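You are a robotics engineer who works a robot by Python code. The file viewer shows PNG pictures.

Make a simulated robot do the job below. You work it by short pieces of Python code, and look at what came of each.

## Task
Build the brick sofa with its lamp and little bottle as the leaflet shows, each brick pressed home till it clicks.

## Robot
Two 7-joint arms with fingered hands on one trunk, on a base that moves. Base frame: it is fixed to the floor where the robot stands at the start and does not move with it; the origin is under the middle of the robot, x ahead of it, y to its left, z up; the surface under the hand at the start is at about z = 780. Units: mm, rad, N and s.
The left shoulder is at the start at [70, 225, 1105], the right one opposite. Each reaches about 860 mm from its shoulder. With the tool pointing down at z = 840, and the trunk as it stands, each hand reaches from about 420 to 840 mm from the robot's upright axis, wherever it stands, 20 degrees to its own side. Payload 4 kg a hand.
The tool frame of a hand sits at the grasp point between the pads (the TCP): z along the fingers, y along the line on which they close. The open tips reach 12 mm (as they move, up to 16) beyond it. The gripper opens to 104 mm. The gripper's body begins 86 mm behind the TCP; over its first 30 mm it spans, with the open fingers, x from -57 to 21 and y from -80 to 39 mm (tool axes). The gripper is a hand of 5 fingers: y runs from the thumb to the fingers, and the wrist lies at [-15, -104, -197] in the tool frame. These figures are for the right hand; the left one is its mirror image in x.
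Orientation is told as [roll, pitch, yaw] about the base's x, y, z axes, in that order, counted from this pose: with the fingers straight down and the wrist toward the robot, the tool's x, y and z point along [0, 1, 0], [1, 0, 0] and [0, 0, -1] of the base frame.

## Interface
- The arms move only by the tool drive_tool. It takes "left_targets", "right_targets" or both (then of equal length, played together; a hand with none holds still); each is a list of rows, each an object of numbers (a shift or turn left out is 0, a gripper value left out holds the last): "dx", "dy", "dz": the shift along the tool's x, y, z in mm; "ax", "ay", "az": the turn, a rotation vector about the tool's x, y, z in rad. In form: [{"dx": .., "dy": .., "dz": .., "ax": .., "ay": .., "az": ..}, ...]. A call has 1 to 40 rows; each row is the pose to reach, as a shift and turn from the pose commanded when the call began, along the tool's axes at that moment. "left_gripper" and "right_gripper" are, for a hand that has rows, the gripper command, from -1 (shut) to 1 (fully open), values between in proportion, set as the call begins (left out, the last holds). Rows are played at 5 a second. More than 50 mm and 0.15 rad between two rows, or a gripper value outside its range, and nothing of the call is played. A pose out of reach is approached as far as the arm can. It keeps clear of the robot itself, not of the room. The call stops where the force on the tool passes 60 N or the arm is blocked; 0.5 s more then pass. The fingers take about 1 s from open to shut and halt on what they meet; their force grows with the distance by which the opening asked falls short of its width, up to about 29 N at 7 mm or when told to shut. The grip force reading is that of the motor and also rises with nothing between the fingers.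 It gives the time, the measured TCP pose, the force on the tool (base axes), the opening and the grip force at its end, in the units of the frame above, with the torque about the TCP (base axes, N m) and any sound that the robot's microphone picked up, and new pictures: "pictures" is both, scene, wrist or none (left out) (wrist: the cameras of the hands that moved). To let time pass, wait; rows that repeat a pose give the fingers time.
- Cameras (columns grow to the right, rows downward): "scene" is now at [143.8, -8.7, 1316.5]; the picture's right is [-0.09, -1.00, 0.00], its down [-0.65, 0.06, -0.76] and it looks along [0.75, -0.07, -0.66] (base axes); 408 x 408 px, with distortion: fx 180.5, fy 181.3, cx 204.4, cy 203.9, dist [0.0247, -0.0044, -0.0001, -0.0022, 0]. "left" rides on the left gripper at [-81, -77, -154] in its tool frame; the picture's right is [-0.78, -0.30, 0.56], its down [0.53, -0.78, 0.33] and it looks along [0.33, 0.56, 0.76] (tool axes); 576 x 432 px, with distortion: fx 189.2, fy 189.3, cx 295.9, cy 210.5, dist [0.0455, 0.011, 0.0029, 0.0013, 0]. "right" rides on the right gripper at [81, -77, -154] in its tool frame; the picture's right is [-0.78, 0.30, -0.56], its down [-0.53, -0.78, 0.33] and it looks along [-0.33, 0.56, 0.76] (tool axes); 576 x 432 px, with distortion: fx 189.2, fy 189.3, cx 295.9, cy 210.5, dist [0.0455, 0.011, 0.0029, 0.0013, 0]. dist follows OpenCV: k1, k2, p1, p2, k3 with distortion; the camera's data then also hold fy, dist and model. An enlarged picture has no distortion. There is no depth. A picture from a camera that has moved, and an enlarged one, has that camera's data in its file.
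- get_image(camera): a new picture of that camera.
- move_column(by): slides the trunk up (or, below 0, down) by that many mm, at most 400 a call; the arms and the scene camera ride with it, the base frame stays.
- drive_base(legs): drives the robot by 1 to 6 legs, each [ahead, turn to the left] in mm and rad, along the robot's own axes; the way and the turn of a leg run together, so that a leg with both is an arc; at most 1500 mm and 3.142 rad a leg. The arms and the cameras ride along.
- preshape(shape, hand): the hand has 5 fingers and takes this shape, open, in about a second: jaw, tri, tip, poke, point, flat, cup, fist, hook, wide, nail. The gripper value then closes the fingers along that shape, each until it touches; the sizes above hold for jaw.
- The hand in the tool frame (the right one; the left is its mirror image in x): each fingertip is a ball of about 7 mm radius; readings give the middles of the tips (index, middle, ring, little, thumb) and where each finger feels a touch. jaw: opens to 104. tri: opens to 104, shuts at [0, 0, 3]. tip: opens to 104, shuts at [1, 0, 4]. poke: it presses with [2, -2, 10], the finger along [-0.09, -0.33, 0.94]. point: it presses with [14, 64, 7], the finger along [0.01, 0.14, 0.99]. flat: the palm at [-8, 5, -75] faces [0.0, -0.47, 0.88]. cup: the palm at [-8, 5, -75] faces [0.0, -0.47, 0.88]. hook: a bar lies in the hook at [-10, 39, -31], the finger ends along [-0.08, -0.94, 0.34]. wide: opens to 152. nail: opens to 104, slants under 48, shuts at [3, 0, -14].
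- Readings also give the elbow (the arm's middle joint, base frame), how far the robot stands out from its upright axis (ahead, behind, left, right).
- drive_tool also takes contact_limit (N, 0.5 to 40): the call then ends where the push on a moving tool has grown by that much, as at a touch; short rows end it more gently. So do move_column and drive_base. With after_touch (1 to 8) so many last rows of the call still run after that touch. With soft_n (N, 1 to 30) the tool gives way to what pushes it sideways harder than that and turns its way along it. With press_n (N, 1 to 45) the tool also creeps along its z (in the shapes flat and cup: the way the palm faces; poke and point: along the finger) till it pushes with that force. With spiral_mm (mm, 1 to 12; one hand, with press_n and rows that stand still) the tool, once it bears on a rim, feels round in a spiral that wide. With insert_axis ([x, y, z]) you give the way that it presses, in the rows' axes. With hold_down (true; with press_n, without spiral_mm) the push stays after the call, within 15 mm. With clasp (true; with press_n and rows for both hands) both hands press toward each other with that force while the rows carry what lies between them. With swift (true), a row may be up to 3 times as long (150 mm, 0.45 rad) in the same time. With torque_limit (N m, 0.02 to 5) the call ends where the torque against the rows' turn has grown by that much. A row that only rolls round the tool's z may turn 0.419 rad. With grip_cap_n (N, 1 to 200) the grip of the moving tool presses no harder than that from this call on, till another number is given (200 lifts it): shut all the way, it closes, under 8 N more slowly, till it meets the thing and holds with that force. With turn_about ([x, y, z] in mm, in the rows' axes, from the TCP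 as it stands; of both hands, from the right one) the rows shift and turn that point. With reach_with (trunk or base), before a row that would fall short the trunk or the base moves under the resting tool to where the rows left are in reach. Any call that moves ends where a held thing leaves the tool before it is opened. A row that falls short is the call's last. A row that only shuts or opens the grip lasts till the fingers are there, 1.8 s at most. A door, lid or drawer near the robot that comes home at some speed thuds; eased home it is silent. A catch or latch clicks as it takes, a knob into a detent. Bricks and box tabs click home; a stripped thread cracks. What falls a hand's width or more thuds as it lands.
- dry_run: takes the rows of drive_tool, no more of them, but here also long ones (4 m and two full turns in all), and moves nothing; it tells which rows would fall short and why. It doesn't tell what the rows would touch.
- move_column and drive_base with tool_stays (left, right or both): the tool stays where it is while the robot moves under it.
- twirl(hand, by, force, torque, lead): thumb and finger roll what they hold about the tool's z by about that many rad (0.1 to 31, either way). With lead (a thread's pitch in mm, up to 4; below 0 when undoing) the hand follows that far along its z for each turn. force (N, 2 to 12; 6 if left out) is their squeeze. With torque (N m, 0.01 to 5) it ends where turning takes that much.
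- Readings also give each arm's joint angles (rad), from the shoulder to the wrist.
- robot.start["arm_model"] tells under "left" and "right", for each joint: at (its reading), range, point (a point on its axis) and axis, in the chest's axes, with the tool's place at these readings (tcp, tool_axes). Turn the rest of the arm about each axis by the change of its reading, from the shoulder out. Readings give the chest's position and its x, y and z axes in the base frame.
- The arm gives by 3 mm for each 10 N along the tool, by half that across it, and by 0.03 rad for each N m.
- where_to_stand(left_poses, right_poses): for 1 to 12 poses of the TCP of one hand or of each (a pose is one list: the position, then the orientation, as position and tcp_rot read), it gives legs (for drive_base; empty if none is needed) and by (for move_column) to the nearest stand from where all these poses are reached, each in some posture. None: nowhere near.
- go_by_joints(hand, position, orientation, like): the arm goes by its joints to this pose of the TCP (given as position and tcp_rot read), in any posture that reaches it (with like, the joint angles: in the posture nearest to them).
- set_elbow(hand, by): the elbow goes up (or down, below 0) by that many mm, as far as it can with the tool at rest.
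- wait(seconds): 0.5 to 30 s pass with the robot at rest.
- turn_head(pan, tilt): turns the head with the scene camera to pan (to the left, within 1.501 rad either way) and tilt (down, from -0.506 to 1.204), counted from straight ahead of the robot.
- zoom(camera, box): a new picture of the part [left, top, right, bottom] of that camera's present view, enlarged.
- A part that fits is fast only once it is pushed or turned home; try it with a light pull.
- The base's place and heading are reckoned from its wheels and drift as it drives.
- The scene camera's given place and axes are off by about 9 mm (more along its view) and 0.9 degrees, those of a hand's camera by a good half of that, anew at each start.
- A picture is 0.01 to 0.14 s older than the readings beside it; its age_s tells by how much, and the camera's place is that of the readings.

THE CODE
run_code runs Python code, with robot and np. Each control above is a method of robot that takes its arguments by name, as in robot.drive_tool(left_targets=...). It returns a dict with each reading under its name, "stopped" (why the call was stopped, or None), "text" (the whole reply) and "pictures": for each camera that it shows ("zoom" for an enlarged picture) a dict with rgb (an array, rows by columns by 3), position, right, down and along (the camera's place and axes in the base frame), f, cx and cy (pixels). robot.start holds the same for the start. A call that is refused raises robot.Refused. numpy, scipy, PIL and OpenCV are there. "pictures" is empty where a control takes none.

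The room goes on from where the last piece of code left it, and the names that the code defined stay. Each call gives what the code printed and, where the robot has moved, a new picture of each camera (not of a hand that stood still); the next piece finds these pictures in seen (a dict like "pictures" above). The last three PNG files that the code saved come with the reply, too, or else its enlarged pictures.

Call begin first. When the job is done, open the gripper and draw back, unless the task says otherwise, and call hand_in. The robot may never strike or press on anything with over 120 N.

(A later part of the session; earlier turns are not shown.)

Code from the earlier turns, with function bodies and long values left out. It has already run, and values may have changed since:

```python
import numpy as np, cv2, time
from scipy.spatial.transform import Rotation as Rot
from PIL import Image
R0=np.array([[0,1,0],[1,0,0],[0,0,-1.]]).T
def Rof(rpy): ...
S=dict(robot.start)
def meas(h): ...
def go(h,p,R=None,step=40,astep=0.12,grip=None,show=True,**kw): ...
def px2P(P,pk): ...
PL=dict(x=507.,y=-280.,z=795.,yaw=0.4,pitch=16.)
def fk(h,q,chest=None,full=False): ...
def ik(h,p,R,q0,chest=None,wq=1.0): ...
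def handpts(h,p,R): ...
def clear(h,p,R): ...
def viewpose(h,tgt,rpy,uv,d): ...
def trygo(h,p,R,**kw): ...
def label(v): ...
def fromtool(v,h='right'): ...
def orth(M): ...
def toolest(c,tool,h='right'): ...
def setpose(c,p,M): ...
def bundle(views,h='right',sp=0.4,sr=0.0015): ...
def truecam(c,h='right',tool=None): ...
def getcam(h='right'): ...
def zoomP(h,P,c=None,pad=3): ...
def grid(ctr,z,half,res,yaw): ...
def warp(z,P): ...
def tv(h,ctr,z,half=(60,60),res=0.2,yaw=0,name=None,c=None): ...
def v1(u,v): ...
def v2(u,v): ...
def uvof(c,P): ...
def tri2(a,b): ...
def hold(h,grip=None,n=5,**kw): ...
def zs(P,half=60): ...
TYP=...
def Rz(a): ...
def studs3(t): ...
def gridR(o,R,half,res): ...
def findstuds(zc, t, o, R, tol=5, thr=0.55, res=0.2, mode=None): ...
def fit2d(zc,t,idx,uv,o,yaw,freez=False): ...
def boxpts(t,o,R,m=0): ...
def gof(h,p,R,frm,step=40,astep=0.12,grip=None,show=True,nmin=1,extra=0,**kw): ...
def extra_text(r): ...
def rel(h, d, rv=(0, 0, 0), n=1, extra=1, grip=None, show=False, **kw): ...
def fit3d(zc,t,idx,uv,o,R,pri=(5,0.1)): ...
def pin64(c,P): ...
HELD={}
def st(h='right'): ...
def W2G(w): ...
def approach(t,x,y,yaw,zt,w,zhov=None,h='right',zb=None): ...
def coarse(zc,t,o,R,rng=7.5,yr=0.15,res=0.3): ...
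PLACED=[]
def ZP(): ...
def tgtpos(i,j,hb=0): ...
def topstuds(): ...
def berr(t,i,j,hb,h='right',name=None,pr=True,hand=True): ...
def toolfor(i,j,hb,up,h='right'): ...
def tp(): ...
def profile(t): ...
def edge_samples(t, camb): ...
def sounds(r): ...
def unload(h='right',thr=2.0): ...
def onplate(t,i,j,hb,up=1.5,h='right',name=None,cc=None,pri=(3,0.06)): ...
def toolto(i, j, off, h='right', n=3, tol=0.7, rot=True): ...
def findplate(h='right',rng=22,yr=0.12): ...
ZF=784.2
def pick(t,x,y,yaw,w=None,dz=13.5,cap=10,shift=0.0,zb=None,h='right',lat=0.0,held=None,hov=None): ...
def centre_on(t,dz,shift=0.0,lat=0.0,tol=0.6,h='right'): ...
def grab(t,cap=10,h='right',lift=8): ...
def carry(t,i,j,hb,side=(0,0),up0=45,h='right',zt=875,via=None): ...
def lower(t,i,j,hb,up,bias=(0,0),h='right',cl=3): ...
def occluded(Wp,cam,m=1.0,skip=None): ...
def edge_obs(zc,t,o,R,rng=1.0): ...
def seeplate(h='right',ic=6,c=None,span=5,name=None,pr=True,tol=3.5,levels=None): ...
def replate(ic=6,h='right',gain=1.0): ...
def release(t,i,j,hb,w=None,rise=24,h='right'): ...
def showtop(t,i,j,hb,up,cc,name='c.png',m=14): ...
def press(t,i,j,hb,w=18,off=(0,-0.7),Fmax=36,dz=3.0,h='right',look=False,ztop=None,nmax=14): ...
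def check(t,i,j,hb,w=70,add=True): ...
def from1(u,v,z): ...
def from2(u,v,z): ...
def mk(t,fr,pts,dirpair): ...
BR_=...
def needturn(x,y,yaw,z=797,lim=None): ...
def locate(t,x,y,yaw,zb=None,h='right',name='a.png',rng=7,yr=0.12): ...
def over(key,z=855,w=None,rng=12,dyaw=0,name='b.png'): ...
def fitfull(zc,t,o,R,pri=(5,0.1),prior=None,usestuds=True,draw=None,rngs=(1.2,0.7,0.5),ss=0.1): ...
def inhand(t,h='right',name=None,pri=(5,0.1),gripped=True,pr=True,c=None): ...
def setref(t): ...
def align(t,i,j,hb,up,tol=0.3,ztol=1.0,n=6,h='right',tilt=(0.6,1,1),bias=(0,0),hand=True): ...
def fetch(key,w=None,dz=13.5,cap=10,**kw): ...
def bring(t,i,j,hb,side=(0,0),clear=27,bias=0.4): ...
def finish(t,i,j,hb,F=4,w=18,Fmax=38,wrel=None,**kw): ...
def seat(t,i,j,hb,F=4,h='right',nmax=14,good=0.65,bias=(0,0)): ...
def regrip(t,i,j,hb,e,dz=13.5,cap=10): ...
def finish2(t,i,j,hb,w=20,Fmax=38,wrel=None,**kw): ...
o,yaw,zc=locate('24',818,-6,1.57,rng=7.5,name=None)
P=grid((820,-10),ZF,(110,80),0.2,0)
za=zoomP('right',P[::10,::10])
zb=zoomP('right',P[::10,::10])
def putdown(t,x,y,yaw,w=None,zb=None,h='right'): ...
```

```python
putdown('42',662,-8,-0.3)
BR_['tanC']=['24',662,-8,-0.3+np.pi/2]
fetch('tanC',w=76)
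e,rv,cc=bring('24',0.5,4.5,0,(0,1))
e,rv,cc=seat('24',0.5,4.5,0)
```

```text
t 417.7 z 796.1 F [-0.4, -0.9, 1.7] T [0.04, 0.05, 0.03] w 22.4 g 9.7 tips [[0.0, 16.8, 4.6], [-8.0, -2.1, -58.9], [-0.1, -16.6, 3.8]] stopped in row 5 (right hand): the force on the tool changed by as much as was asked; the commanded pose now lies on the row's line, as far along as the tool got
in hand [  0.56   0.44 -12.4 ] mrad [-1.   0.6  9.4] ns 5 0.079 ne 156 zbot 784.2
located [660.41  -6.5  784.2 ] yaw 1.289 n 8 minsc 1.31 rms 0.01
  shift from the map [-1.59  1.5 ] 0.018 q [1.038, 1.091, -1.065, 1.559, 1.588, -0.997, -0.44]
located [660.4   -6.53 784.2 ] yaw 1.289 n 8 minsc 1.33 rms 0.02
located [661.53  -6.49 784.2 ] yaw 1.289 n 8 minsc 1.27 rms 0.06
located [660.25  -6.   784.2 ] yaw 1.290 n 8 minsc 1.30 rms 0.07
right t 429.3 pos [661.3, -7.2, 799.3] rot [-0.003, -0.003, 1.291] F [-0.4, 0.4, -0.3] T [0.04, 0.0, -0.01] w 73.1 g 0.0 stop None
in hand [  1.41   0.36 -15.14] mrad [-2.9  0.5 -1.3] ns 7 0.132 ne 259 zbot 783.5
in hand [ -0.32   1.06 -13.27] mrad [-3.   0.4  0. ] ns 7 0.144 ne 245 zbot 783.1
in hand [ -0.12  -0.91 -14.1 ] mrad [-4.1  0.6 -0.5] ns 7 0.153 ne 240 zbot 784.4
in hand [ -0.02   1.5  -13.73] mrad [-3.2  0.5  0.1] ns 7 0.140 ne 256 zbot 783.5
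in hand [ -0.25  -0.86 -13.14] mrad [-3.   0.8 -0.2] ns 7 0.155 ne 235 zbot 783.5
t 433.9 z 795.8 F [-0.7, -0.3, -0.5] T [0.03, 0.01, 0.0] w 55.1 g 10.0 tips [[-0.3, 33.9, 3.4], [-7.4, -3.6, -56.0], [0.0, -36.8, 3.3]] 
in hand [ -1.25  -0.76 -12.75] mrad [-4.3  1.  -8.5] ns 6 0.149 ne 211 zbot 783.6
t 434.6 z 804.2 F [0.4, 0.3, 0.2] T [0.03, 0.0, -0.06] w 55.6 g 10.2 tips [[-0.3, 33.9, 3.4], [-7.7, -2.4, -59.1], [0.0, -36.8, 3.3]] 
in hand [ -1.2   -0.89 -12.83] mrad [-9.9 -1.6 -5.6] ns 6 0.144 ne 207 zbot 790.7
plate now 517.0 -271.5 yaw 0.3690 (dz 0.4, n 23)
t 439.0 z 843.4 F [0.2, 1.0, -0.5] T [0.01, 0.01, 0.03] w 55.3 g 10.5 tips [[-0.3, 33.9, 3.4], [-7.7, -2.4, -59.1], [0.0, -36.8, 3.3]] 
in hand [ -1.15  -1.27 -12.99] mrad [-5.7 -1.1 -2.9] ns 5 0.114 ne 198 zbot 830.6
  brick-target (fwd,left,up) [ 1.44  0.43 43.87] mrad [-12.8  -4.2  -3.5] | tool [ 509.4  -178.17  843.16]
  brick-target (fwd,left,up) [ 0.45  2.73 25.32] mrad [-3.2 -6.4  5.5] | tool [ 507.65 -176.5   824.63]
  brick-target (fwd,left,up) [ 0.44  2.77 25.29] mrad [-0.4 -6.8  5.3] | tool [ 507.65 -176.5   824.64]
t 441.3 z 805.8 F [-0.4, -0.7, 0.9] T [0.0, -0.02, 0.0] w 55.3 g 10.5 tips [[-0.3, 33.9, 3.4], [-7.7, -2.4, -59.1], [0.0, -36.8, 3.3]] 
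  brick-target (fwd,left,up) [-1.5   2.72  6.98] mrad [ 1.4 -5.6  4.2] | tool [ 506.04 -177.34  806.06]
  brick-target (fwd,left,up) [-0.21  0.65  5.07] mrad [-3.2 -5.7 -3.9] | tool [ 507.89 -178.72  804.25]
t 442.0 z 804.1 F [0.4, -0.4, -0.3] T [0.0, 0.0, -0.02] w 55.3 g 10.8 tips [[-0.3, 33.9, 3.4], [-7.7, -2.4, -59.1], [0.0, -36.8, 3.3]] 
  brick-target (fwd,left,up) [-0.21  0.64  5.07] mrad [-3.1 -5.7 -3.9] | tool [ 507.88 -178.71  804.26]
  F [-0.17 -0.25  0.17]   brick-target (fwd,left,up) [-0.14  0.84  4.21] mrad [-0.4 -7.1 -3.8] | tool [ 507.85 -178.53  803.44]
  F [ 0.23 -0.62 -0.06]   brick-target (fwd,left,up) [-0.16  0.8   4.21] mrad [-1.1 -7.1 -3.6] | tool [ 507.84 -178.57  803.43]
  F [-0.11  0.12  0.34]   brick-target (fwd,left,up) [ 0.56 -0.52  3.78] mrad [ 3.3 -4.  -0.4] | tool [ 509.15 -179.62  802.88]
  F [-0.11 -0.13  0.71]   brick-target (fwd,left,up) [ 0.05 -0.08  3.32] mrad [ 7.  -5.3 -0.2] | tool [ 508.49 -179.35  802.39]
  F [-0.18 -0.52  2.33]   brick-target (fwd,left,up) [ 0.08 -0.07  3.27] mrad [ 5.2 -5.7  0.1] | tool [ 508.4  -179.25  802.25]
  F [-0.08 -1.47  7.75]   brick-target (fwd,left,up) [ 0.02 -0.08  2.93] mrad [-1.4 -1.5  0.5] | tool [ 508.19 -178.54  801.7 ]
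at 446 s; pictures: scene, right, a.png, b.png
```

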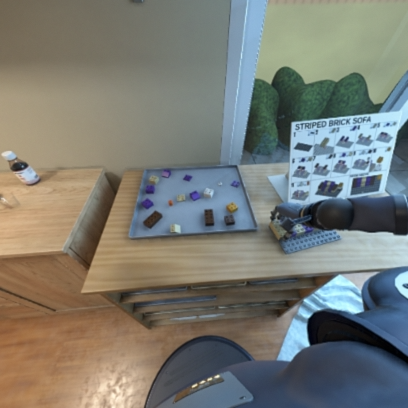

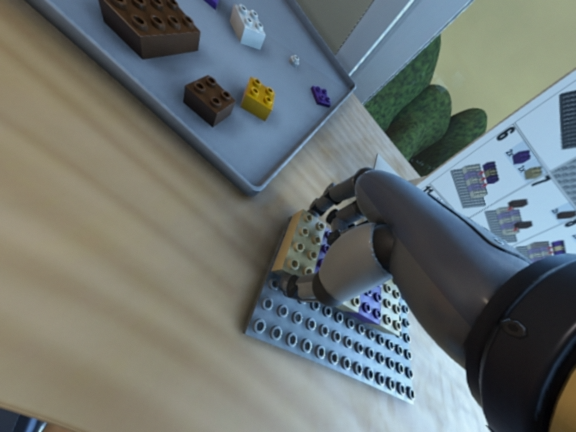

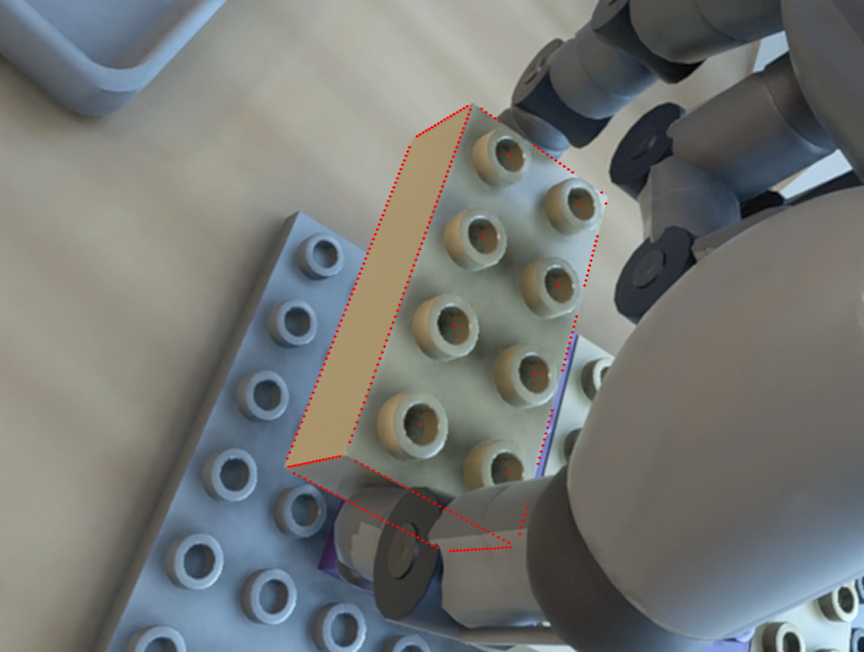

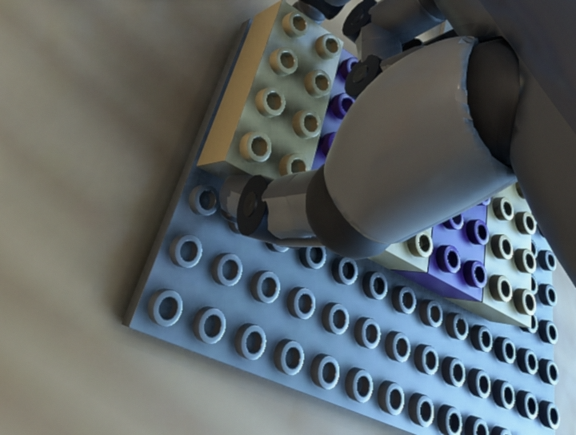

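```python
finish2('24',0.5,4.5,0,wrel=70)
```

```text
t 448.2 z 802.0 F [0.0, -0.4, 0.1] T [0.01, 0.01, -0.02] w 71.9 g 0.1 tips [[0.0, 42.3, 3.9], [-7.8, -4.4, -47.0], [-0.8, -43.4, 2.2]] 
  on plate (fwd,left,up) [-0.01  0.1   3.13] mrad [0.7 0.6 0.6] ns 8 0.124 ne 239
  tool err [-0.21 -0.45 -0.13]
  F [0.48 0.24 0.8 ] T [-0.01, -0.02, 0.04] tips [[1.0, 15.1, 4.0], [-0.3, -17.1, 2.9]] 
  F [0.48 0.23 2.51] T [-0.01, 0.02, -0.03] tips [[0.4, 16.1, 3.6], [0.2, -18.1, 2.9]] 
  F [ 1.7  -0.89  9.72] T [0.05, -0.03, -0.03] tips [[0.4, 16.1, 3.6], [-0.1, -17.2, 2.6]] 
  F [ 0.35 -1.02 15.23] T [-0.01, -0.01, -0.02] tips [[0.4, 16.1, 3.6], [-0.1, -17.2, 2.6]] 
  F [-0.23  0.62 16.51] T [0.05, -0.02, -0.01] tips [[1.0, 11.1, 3.0], [1.4, -11.4, 0.6]] 
  F [-1.17 -0.31 21.13] T [0.06, 0.07, 0.02] tips [[1.1, 11.1, 1.8], [1.3, -9.6, 1.6]] 
  F [-1.41 -1.78 28.24] T [0.1, 0.14, 0.02] tips [[0.7, 10.9, 2.2], [1.3, -9.6, 1.6]] 
  F [-1.44 -2.99 33.26] T [0.05, 0.15, -0.05] tips [[0.7, 10.9, 2.2], [0.2, -11.1, 0.5]] 
   SOUND: ['heard: click']
  F [-1.8  -3.65 37.5 ] T [0.14, 0.14, -0.02] tips [[0.7, 10.9, 2.2], [-0.6, -9.7, 0.2]] 
CLICK
plate now 517.5 -273.3 yaw 0.3646 (dz 0.8, n 21)
  on plate (fwd,left,up) [ 0.16  0.05 -0.36] mrad [ 8.3 -1.8  1.5] ns 8 0.109 ne 218
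at 464 s; pictures: scene, right, a.png
```

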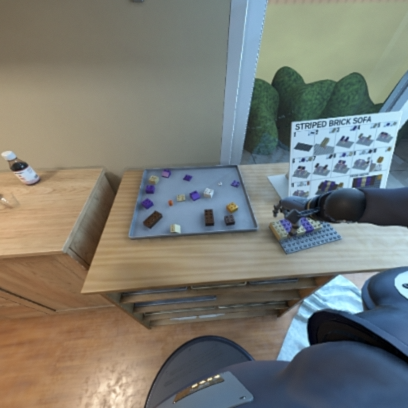

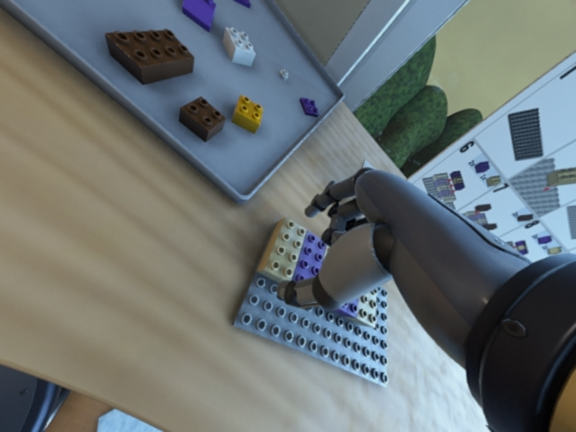

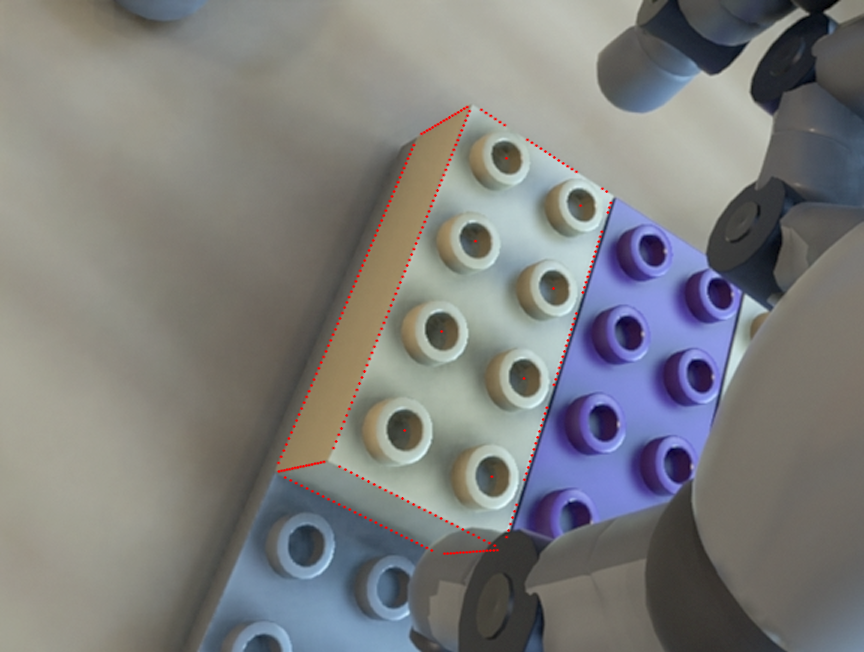

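```python
over('plT',w=43)
pick(*BR_['plT'],w=43,dz=14); centre_on('pl',13.0)
r=rel('right',[0,0,-4],n=4,extra=0,contact_limit=2); st(); hold('right',None,2); st(); inhand('pl',gripped=False,name='a.png')
```

```text
located [635.75 179.24 784.2 ] yaw 0.259 n 4 minsc 1.30 rms 0.05
  shift from the map [-0.42 -0.51] -0.002 q [1.155, 0.532, -1.196, 1.576, 0.613, -1.468, 1.187]
located [635.74 179.25 784.2 ] yaw 0.259 n 4 minsc 1.30 rms 0.04
located [636.63 179.32 784.2 ] yaw 0.259 n 4 minsc 1.24 rms 0.02
right t 471.4 pos [636.6, 179.0, 796.9] rot [-0.001, -0.001, 0.265] F [0.0, 0.8, -0.4] T [0.0, 0.01, 0.0] w 41.5 g 0.1 stop None
in hand [ -0.21  -0.12 -13.44] mrad [-0.2 -0.1 -5. ] ns 4 0.060 ne 154 zbot 782.4
t 472.7 z 796.0 F [-1.2, -2.7, 11.2] T [0.05, 0.0, -0.08] w 41.9 g 0.1 tips [[0.3, 28.7, 3.7], [-9.9, -3.4, -47.2], [0.5, -28.7, 2.7]] 
t 473.2 z 796.0 F [-0.3, -3.0, 11.4] T [0.01, -0.02, -0.12] w 41.9 g 0.1 tips [[0.3, 28.7, 3.7], [-9.9, -3.4, -47.2], [0.5, -28.7, 2.7]] 
in hand [  0.2   -0.07 -12.52] mrad [-3.3  2.4 -3.9] ns 4 0.068 ne 160 zbot 784.0
at 473 s; pictures: scene, right, b.png, a.png
```

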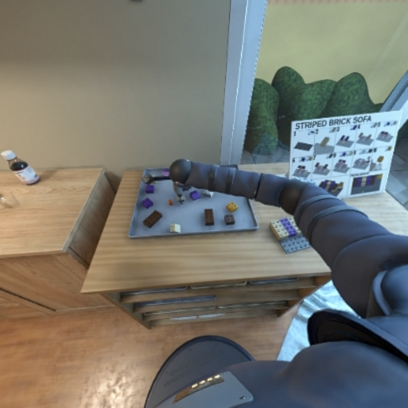

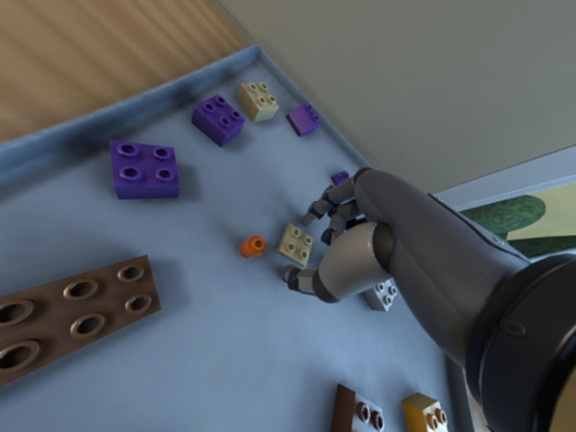

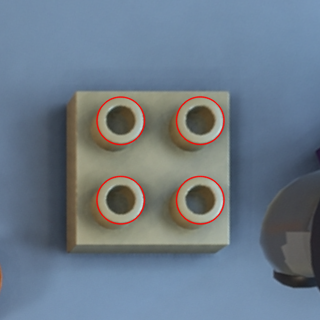

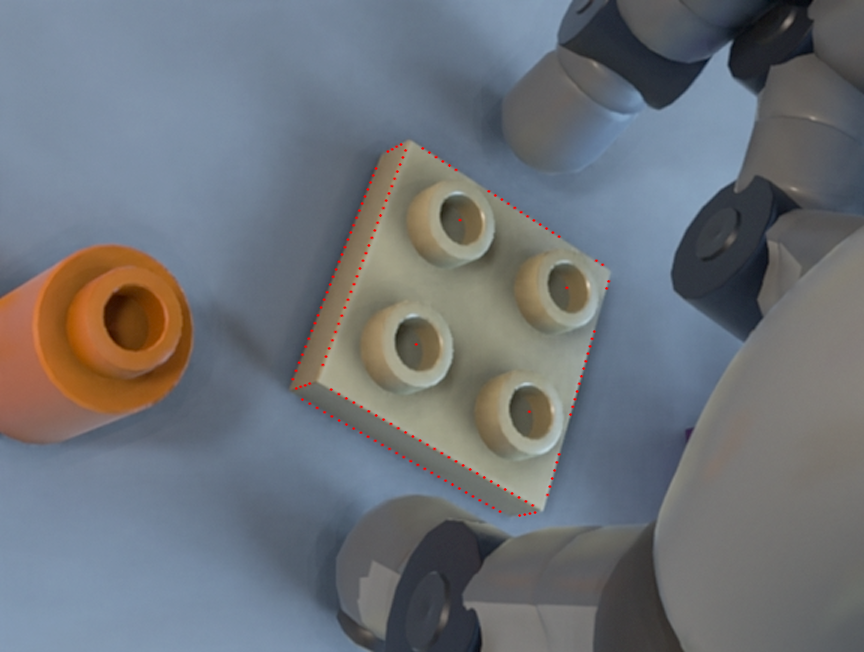

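```python
rel('right',[0,-0.4,2.6],extra=2); st()
hold('right',-1,4,grip_cap_n=4); st(); inhand('pl')
rel('right',[0,0,6],n=2,extra=2); st(); zc=inhand('pl',name='a.png')
hold('right',None,6); st(); zc=inhand('pl',name='a.png')
```

```text
t 474.1 z 796.9 F [0.1, -1.0, 1.6] T [0.04, 0.04, 0.0] w 41.9 g 0.0 tips [[0.3, 28.7, 3.7], [-9.9, -3.4, -47.2], [0.5, -28.7, 2.7]] 
t 475.4 z 797.6 F [1.2, -1.3, 6.2] T [0.02, -0.04, 0.0] w 12.7 g 3.7 tips [[-0.1, 15.4, 5.1], [-8.9, -4.8, -47.8], [0.3, -15.2, 2.4]] 
in hand [  0.1    1.48 -15.16] mrad [-16.   -4.8  45.8] ns 3 0.182 ne 115 zbot 782.6
t 476.3 z 802.5 F [0.8, -0.4, 0.4] T [-0.01, -0.01, -0.03] w 12.0 g 4.1 tips [[-1.1, 13.7, 5.3], [-9.1, -4.5, -55.3], [0.3, -15.2, 2.4]] 
in hand [ -1.     1.25 -15.3 ] mrad [-49.2   3.3  62.2] ns 3 0.203 ne 114 zbot 787.5
t 477.6 z 802.6 F [-0.2, -0.1, -0.5] T [0.0, 0.01, 0.02] w 12.0 g 4.2 tips [[-1.1, 13.7, 5.3], [-9.1, -4.5, -55.3], [0.3, -15.2, 2.4]] 
in hand [ -1.07   1.32 -15.29] mrad [-47.4   4.1  62.1] ns 3 0.181 ne 111 zbot 787.6
at 478 s; pictures: scene, right, a.png
```

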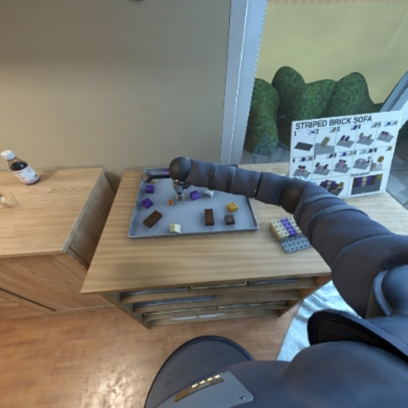

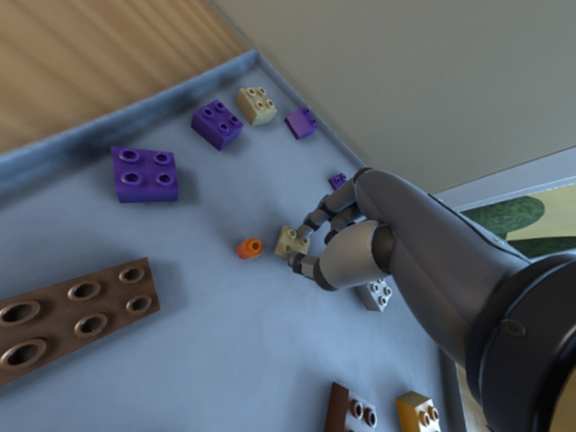

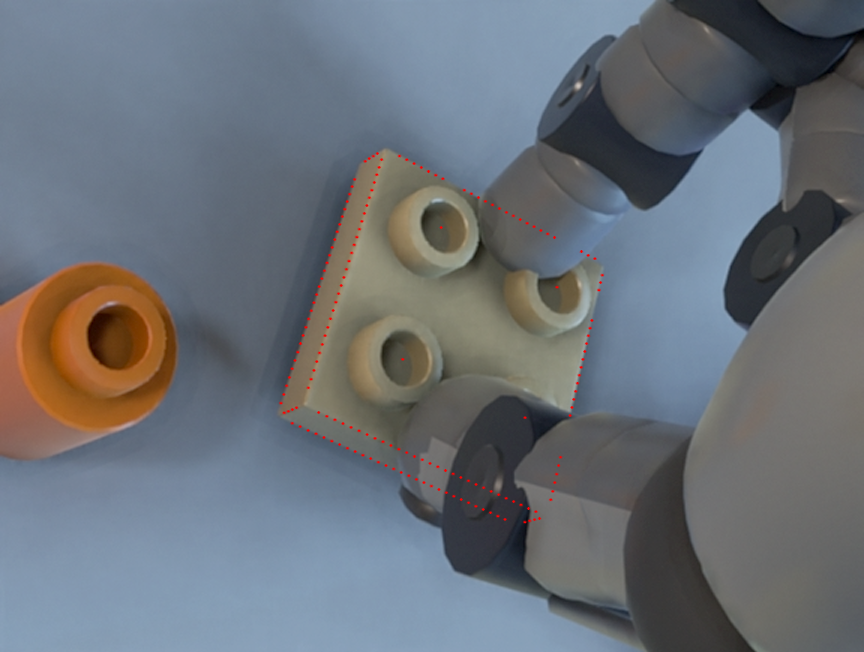

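```python
def toolfor(i,j,hb,up,h='right'):
    Rp=Rz(PL['yaw']); Rt=Rp@HELD['R'].T
    return tgtpos(i,j,hb)+[0,0,up]-Rt@HELD['o'],Rt
def carry(t,i,j,hb,side=(0,0),up0=45,h='right',zt=875,via=None,step=35):
    p,R=meas(h)
    if p[2]<zt-5: rel(h,[0,0,zt-p[2]],n=int((zt-p[2])/(step*0.7))+1,extra=0)
    if via: trygo(h,via[0],Rof(via[1]),step=step,show=False)
    p,R=toolfor(i,j,hb,up0); p=p+Rz(PL['yaw'])@np.array([side[0],side[1],0]); p2=p.copy(); p2[2]=max(p[2],zt)
    assert trygo(h,p2,R,step=step,show=False); assert not S['stopped'],S['stopped']
    go(h,p,R,step=min(20,step),show=False); hold(h,None,2); findplate(rng=10,yr=0.04); replate(int(round(i))); st()
carry('pl',4.5,3.5,19.2,up0=18,zt=845,step=18); setref('pl')
e,rv,cc=align('pl',4.5,3.5,19.2,6.5,tol=0.45,n=5,tilt=(1,1,1)); st(); Image.fromarray(cc['rgb']).save('b.png')
```

```text
plate now 517.1 -273.2 yaw 0.3646 (dz -0.7, n 50)
t 485.3 z 836.2 F [0.1, 0.4, 0.1] T [0.0, 0.05, 0.01] w 12.0 g 4.6 tips [[-1.1, 13.7, 5.3], [-9.1, -4.5, -55.3], [0.3, -15.2, 2.4]] 
in hand [ -1.44   1.41 -15.04] mrad [-43.7   5.5  63.1] ns 2 0.248 ne 102 zbot 821.2
  brick-target (fwd,left,up) [-0.22  0.66 16.43] mrad [-1.6  3.   6.1] | tool [ 517.54 -248.95  836.83]
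  brick-target (fwd,left,up) [-0.65 -1.01  6.56] mrad [ 4.8  3.2 -3.9] | tool [ 517.67 -250.8   826.99]
  brick-target (fwd,left,up) [-0.4   0.12  6.64] mrad [ 7.4  2.7 -4.1] | tool [ 517.57 -249.68  826.98]
t 486.9 z 827.4 F [-0.1, -0.3, 1.2] T [-0.02, 0.02, 0.0] w 12.0 g 3.9 tips [[-1.1, 13.7, 5.3], [-9.1, -4.5, -55.3], [0.3, -15.2, 2.4]]
at 487 s; pictures: scene, right, a.png, b.png
```

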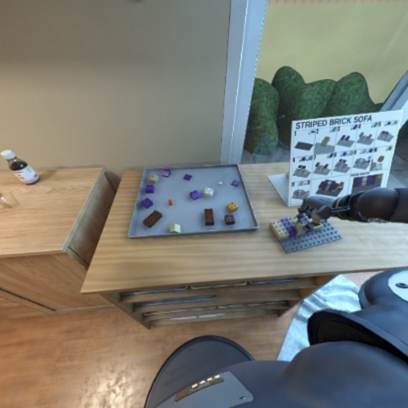

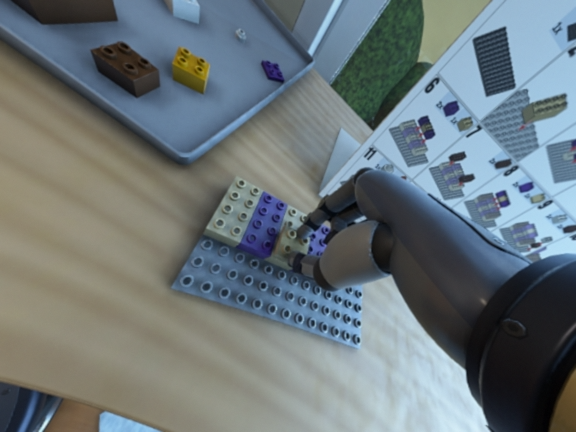

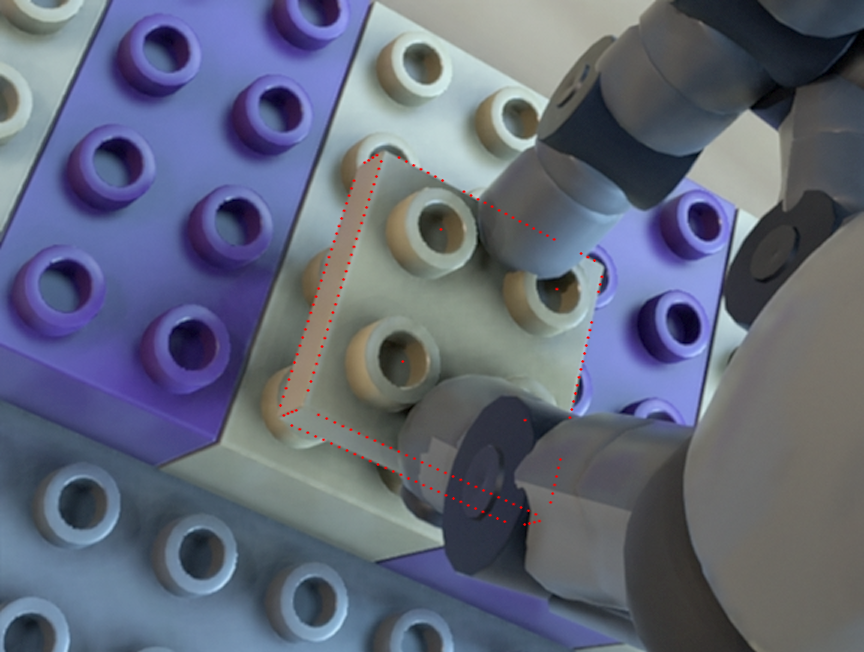

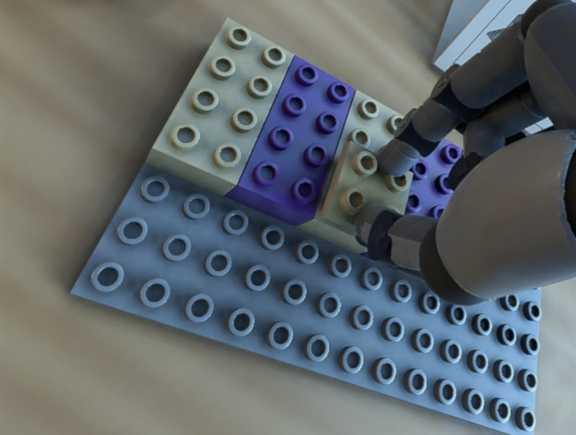

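```python
e,rv,cc=seat('pl',4.5,3.5,19.2,F=3); st(); inhand('pl',name='a.png')
```

```text
brick-target (fwd,left,up) [-0.39  0.11  6.62] mrad [ 6.9  0.7 -4.2] | tool [ 517.57 -249.68  826.98]
  F [0.12 0.03 0.05]   brick-target (fwd,left,up) [0.87 0.   4.7 ] mrad [ 4.6  1.5 -2.5] | tool [ 518.73 -249.31  825.14]
  F [-0.1   0.14 -0.09]   brick-target (fwd,left,up) [-0.37 -0.79  4.62] mrad [ 5.4  4.  -3.3] | tool [ 517.86 -250.48  825.08]
  F [-0.08 -0.06  0.16]   brick-target (fwd,left,up) [ 0.11 -0.1   3.52] mrad [ 1.5  3.6 -5.5] | tool [ 517.92 -249.35  824.03]
  F [-0.18 -0.35  1.41]   brick-target (fwd,left,up) [ 0.19 -0.21  3.05] mrad [16.4  0.4  3.6] | tool [ 517.98 -249.29  823.46]
  F [ 0.75 -0.18  4.97]   brick-target (fwd,left,up) [ 0.27 -0.25  2.51] mrad [29.7  1.3  5.6] | tool [ 517.9  -249.27  822.8 ]
t 490.5 z 822.8 F [0.0, 0.2, 4.4] T [-0.01, 0.03, -0.01] w 12.0 g 3.3 tips [[-1.1, 13.7, 5.3], [-9.1, -4.5, -55.3], [-1.6, -15.0, 3.9]] 
in hand [ -1.19   0.85 -14.83] mrad [-21.1   9.2  70.3] ns 3 0.311 ne 103 zbot 808.5
at 491 s; pictures: scene, right, b.png, a.png
```

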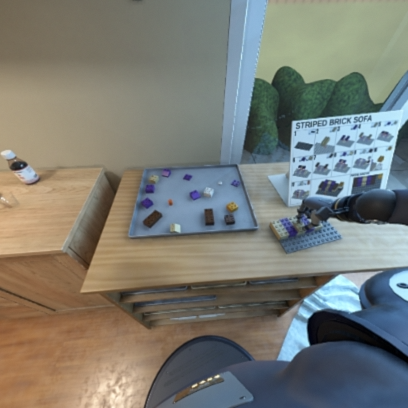

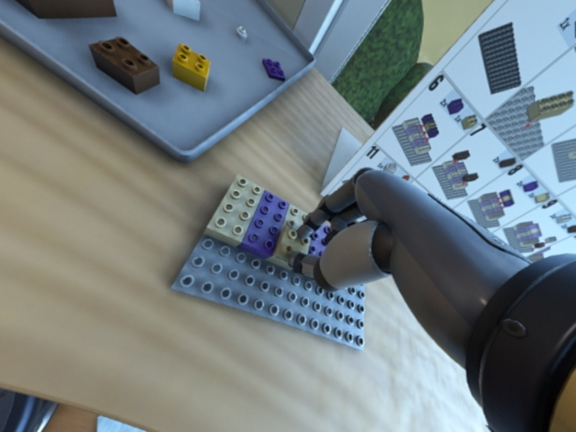

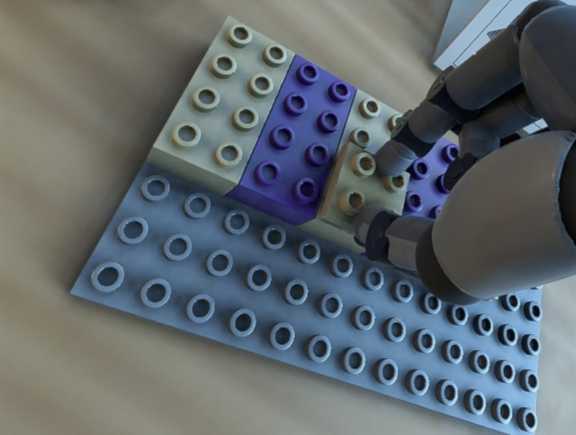

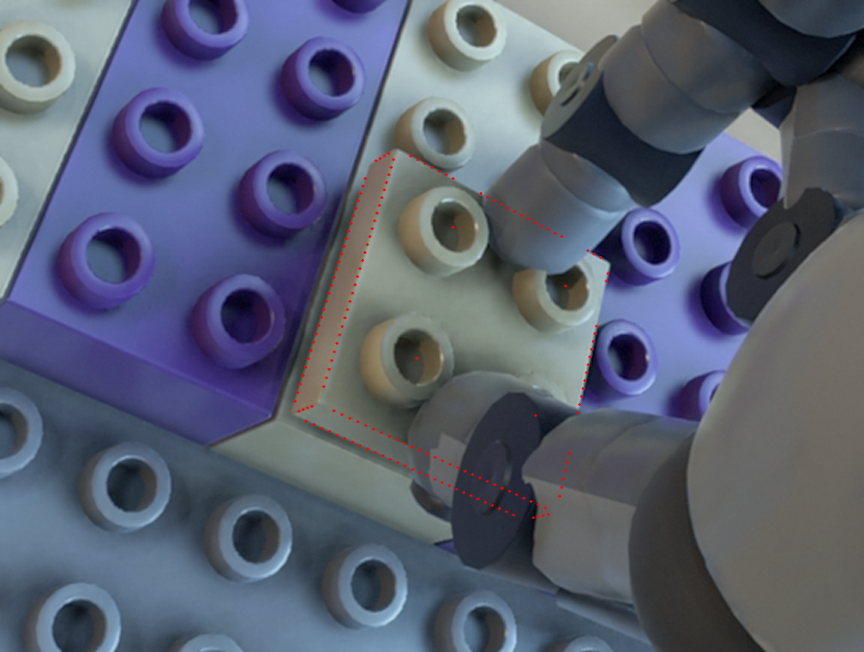

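```python
finish2('pl',4.5,3.5,19.2,w=3,Fmax=24,wrel=34,dz=2.2,off=(0,-0.3))
```

```text
t 492.3 z 820.8 F [-0.2, 0.2, 0.1] T [-0.01, -0.02, 0.0] w 34.4 g 0.0 tips [[0.6, 23.7, 4.3], [-9.0, -4.8, -46.8], [-0.5, -25.1, 2.9]] 
  on plate (fwd,left,up) [ 0.11 -0.08  2.78] mrad [34.2 -1.7  1.7] ns 3 0.098 ne 148
  tool err [ 0.59 -0.04 -0.83]
  F [-1.44  0.57  3.73] T [0.01, 0.02, -0.04] tips [[0.7, 8.4, 3.6], [-0.1, -10.2, 3.3]] 
  F [-1.09  0.08  6.29] T [-0.01, 0.04, -0.02] tips [[0.7, 8.4, 3.6], [-0.5, -9.7, 3.6]] 
  F [-1.81 -0.47 10.31] T [-0.07, 0.15, -0.01] tips [[1.0, 10.4, 5.1], [-1.2, -9.3, 4.1]] 
  F [-0.76 -0.41 11.14] T [0.07, -0.04, 0.0] tips [[1.7, 5.5, 3.7], [-0.5, -6.3, 0.7]] 
  F [-0.76 -0.41 11.14] T [0.0, 0.03, 0.03] tips [[1.2, 7.9, 4.7], [0.0, -7.2, 3.2]] stopped in row 2 (right hand): the held thing left the tool; the commanded pose is now the measured one
  F [ 1.05 -0.12  5.62] T [-0.01, 0.06, 0.01] tips [[1.2, 7.9, 4.7], [0.0, -9.0, 3.3]] 
   SOUND: ['heard: click']
  F [ 1.51 -0.12  8.88] T [-0.04, 0.08, 0.01] tips [[1.2, 7.9, 4.7], [0.1, -8.8, 1.8]] 
CLICK
plate now 510.3 -277.2 yaw 0.3865 (dz 0.8, n 54)
  on plate (fwd,left,up) [-0.09 -0.02  0.19] mrad [ 5.6 -7.9  3. ] ns 4 0.086 ne 117
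at 506 s; pictures: scene, right, a.png
```

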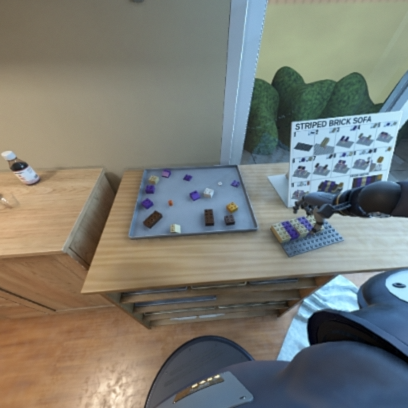

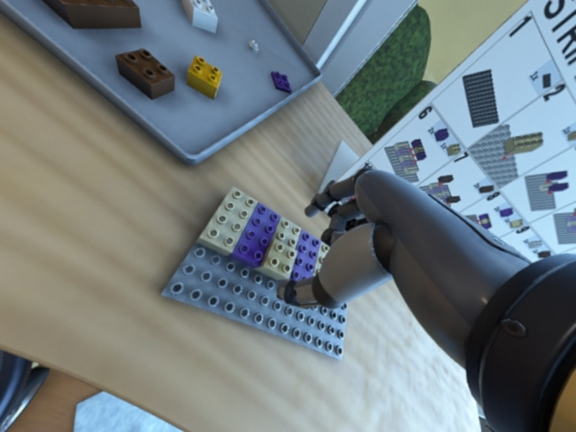

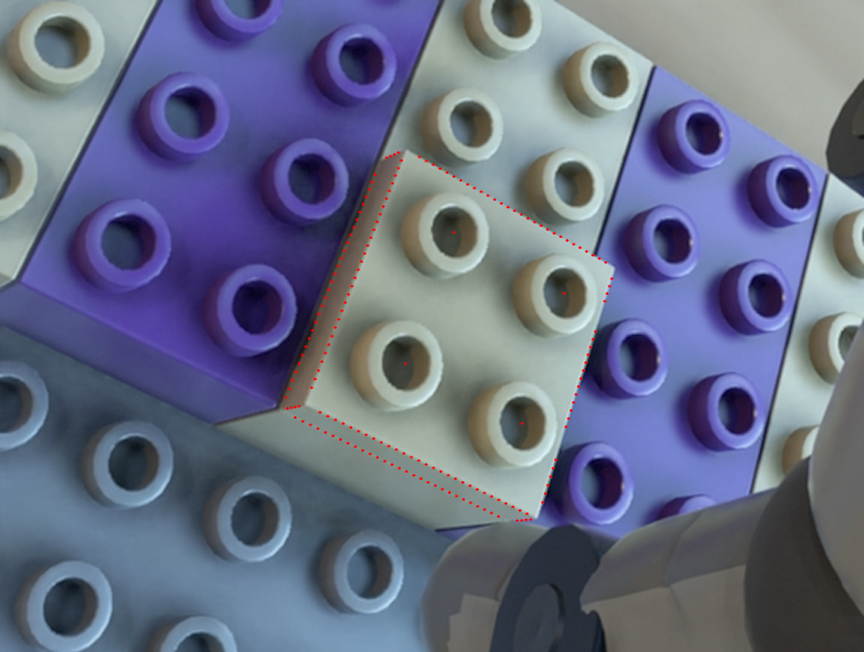

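```python
def fetchflat(key,w=43,cap=4,**kw):
    t=BR_[key][0]; over(key,w=w); pick(*BR_[key],w=w,dz=15,**kw); centre_on(t,14.2,kw.get('shift',0),kw.get('lat',0),tol=0.5)
    for k in range(6):
        rel('right',[0,0,-0.9],extra=2); Fz=S['right_mean force'][2]
        if Fz>1.0: break
    if Fz>4: rel('right',[0,0,(Fz-2)*0.25],extra=2)
    st(); inhand(t,gripped=False)
    hold('right',-1,4,grip_cap_n=cap); st()
    rel('right',[0,0,6],n=2,extra=2); st(); inhand(t,name='a.png'); z0=HELD['o'].copy()
    hold('right',None,6); inhand(t,name='a.png')
    assert S['right_grip_force']>cap*0.6 and HELD['o'][2]<17 and np.linalg.norm(HELD['o']-z0)<1.0
fetchflat('plP1')
```

```text
located [765.04 172.45 784.2 ] yaw -0.297 n 4 minsc 1.05 rms 0.03
  shift from the map [0.14 0.17] -0.006 q [1.265, 0.208, -1.044, 0.775, 0.424, -1.454, 1.26]
located [765.02 172.47 784.2 ] yaw -0.298 n 4 minsc 1.05 rms 0.04
located [764.86 171.9  784.2 ] yaw -0.294 n 4 minsc 1.04 rms 0.04
located [764.38 171.09 784.2 ] yaw -0.295 n 4 minsc 1.05 rms 0.04
right t 514.7 pos [764.3, 171.6, 798.9] rot [-0.001, 0.004, -0.291] F [0.0, 0.2, 0.0] T [-0.02, -0.02, 0.04] w 41.9 g 0.1 stop None
in hand [  0.08  -0.62 -16.25] mrad [15.6  1.  -8.8] ns 3 0.118 ne 151 zbot 782.9
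in hand [ -0.48  -1.28 -14.1 ] mrad [16.8  0.8 -9.7] ns 3 0.105 ne 143 zbot 782.9
in hand [ -0.38   0.23 -14.21] mrad [ 15.7   3.2 -10.7] ns 3 0.116 ne 147 zbot 782.9
t 518.4 z 796.2 F [0.5, 0.6, -0.3] T [0.01, 0.01, -0.02] w 41.6 g 0.0 tips [[-0.4, 28.4, 4.1], [-8.6, -4.1, -47.3], [0.7, -29.1, 3.0]] 
in hand [  0.59   0.86 -13.11] mrad [13.7 -0.1 -9.2] ns 3 0.110 ne 159 zbot 783.0
t 519.7 z 796.5 F [-0.1, -0.1, 2.9] T [0.07, 0.03, 0.01] w 19.4 g 4.2 tips [[0.2, 18.0, 3.9], [-8.6, -4.1, -47.3], [0.5, -14.9, 3.0]] 
t 520.8 z 800.4 F [-0.7, 0.2, 0.8] T [0.02, -0.04, 0.03] w 15.5 g 3.9 tips [[1.2, 15.7, 4.1], [-9.2, -3.9, -53.1], [-0.3, -13.2, 3.1]] 
in hand [  1.07   1.28 -15.67] mrad [-47.  -12.6  49.1] ns 3 0.147 ne 101 zbot 785.1
in hand [  1.2    1.1  -15.99] mrad [-49.1 -12.7  49.1] ns 3 0.153 ne 92 zbot 785.0
at 522 s; pictures: scene, right, b.png, a.png
```

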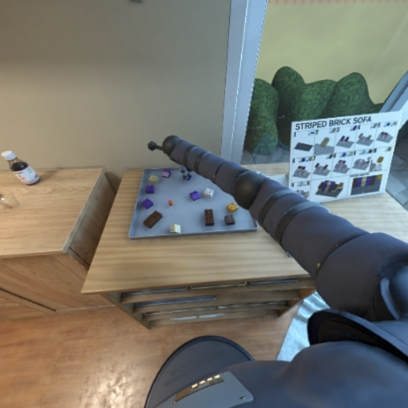

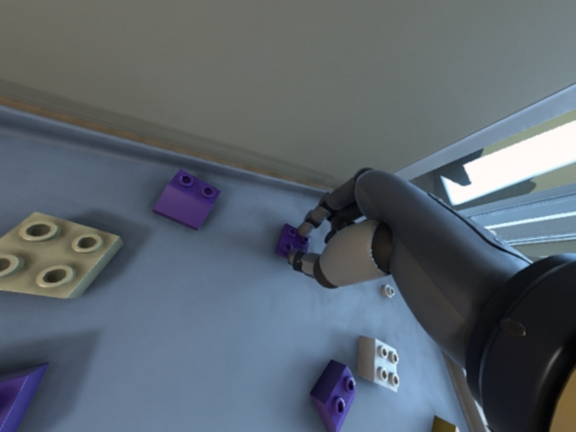

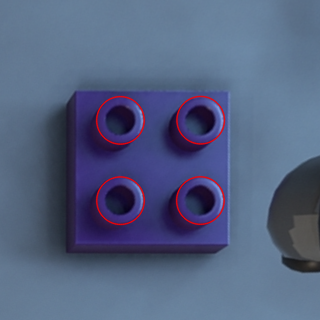

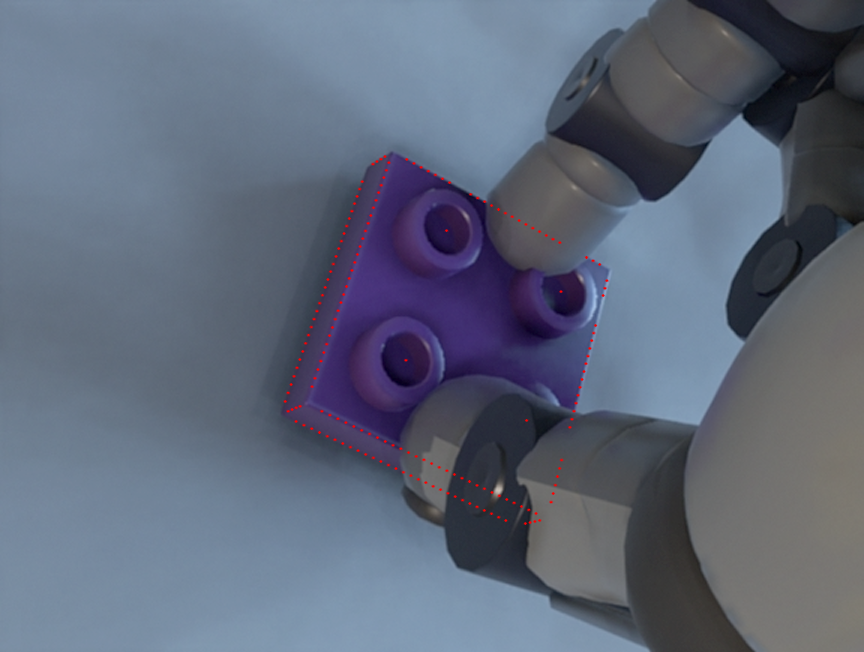

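```python
def confirm(t):
    z0=HELD['o'].copy(); rel('right',[0,0,8],n=2,extra=3); inhand(t); assert np.linalg.norm(HELD['o']-z0)<1.2 and S['right_grip_force']>2.5
def bringflat(t,i,j,hb,side=(0,0),up0=20,clear=13,zt=845):
    s=np.array(side,float); carry(t,i,j,hb,s*2.5,up0=up0,zt=zt,step=18); setref(t)
    align(t,i,j,hb,clear,tol=0.9,ztol=1.5,bias=s*2.2,hand=False,tilt=(1,1,1))
    lower(t,i,j,hb,6.8,s*2.0,cl=2)
    e,rv,cc=align(t,i,j,hb,5.6,tol=0.5,bias=s*0.4,n=3,tilt=(1,1,1)); st()
confirm('pl')
bringflat('pl',2.5,3.5,19.2,(0,1))
e,rv,cc=seat('pl',2.5,3.5,19.2,F=2.5)
```

```text
in hand [  0.96   1.32 -15.57] mrad [-45.1 -19.3  51.9] ns 3 0.152 ne 101 zbot 794.6
plate now 509.6 -276.1 yaw 0.3857 (dz 0.3, n 35)
t 531.1 z 841.3 F [0.2, -0.6, -0.8] T [0.0, 0.03, -0.01] w 15.6 g 4.0 tips [[1.2, 15.7, 4.1], [-8.8, -3.0, -55.2], [-0.3, -13.2, 3.1]] 
in hand [  0.92   1.3  -15.45] mrad [-78.3 -23.7  46.6] ns 2 0.130 ne 99 zbot 825.9
  brick-target (fwd,left,up) [ 0.18  2.11 19.92] mrad [-30.4   3.5  -7.5] | tool [ 495.47 -221.29  840.85]
  brick-target (fwd,left,up) [-1.02  2.32 13.55] mrad [-2.3  4.3  1.3] | tool [ 494.46 -221.95  834.42]
  brick-target (fwd,left,up) [ 0.53  1.94 13.47] mrad [-3.2  2.3  1.1] | tool [ 496.01 -221.71  834.35]
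  brick-target (fwd,left,up) [ 0.43  2.02 13.64] mrad [6.4 3.6 0.8] | tool [ 496.01 -221.71  834.35]
t 533.3 z 827.6 F [-0.8, 0.6, -0.6] T [-0.01, -0.04, 0.0] w 15.6 g 4.7 tips [[1.2, 15.7, 4.1], [-8.8, -3.0, -55.2], [-0.3, -13.2, 3.1]] 
  brick-target (fwd,left,up) [0.15 0.67 7.11] mrad [13.5  2.   6. ] | tool [ 496.28 -223.12  827.7 ]
  brick-target (fwd,left,up) [-0.3   1.99  6.06] mrad [ 2.6 -3.3  5.5] | tool [ 495.23 -221.94  826.7 ]
  brick-target (fwd,left,up) [0.6  0.64 5.79] mrad [ 0.3 -3.5 -3.1] | tool [ 496.51 -222.85  826.45]
  brick-target (fwd,left,up) [0.51 0.61 5.83] mrad [ 0.8 -3.3 -2.8] | tool [ 496.44 -222.91  826.51]
t 535.4 z 826.9 F [-1.3, 0.2, 0.2] T [0.0, 0.01, 0.03] w 15.6 g 4.0 tips [[1.2, 15.7, 4.1], [-8.8, -3.0, -55.2], [-0.3, -13.2, 3.1]] 
  brick-target (fwd,left,up) [0.51 0.63 5.89] mrad [ 2.  -3.9 -1.6] | tool [ 496.45 -222.91  826.51]
  F [-0.19  0.02  0.16]   brick-target (fwd,left,up) [-0.7 -0.1  3.8] mrad [ 3.8 -0.7 -4. ] | tool [ 495.73 -224.03  824.34]
  F [-0.26 -0.35  0.13]   brick-target (fwd,left,up) [ 0.58 -0.44  3.69] mrad [ 1.1 -3.4 -1.9] | tool [ 496.89 -223.85  824.37]
  F [ 0.55 -0.72  1.29]   brick-target (fwd,left,up) [ 0.33 -0.24  2.66] mrad [13.7 -3.   3.5] | tool [ 496.49 -223.62  823.28]
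  F [0.27 0.08 1.76]   brick-target (fwd,left,up) [ 0.34 -0.26  2.48] mrad [22.3 -3.3  3.4] | tool [ 496.46 -223.63  823.1 ]
  F [ 0.54 -1.08  6.88]   brick-target (fwd,left,up) [ 0.47 -0.37  1.91] mrad [32.3 -3.2  4.4] | tool [ 496.56 -223.59  822.46]
at 539 s; pictures: scene, right, a.png, b.png
```

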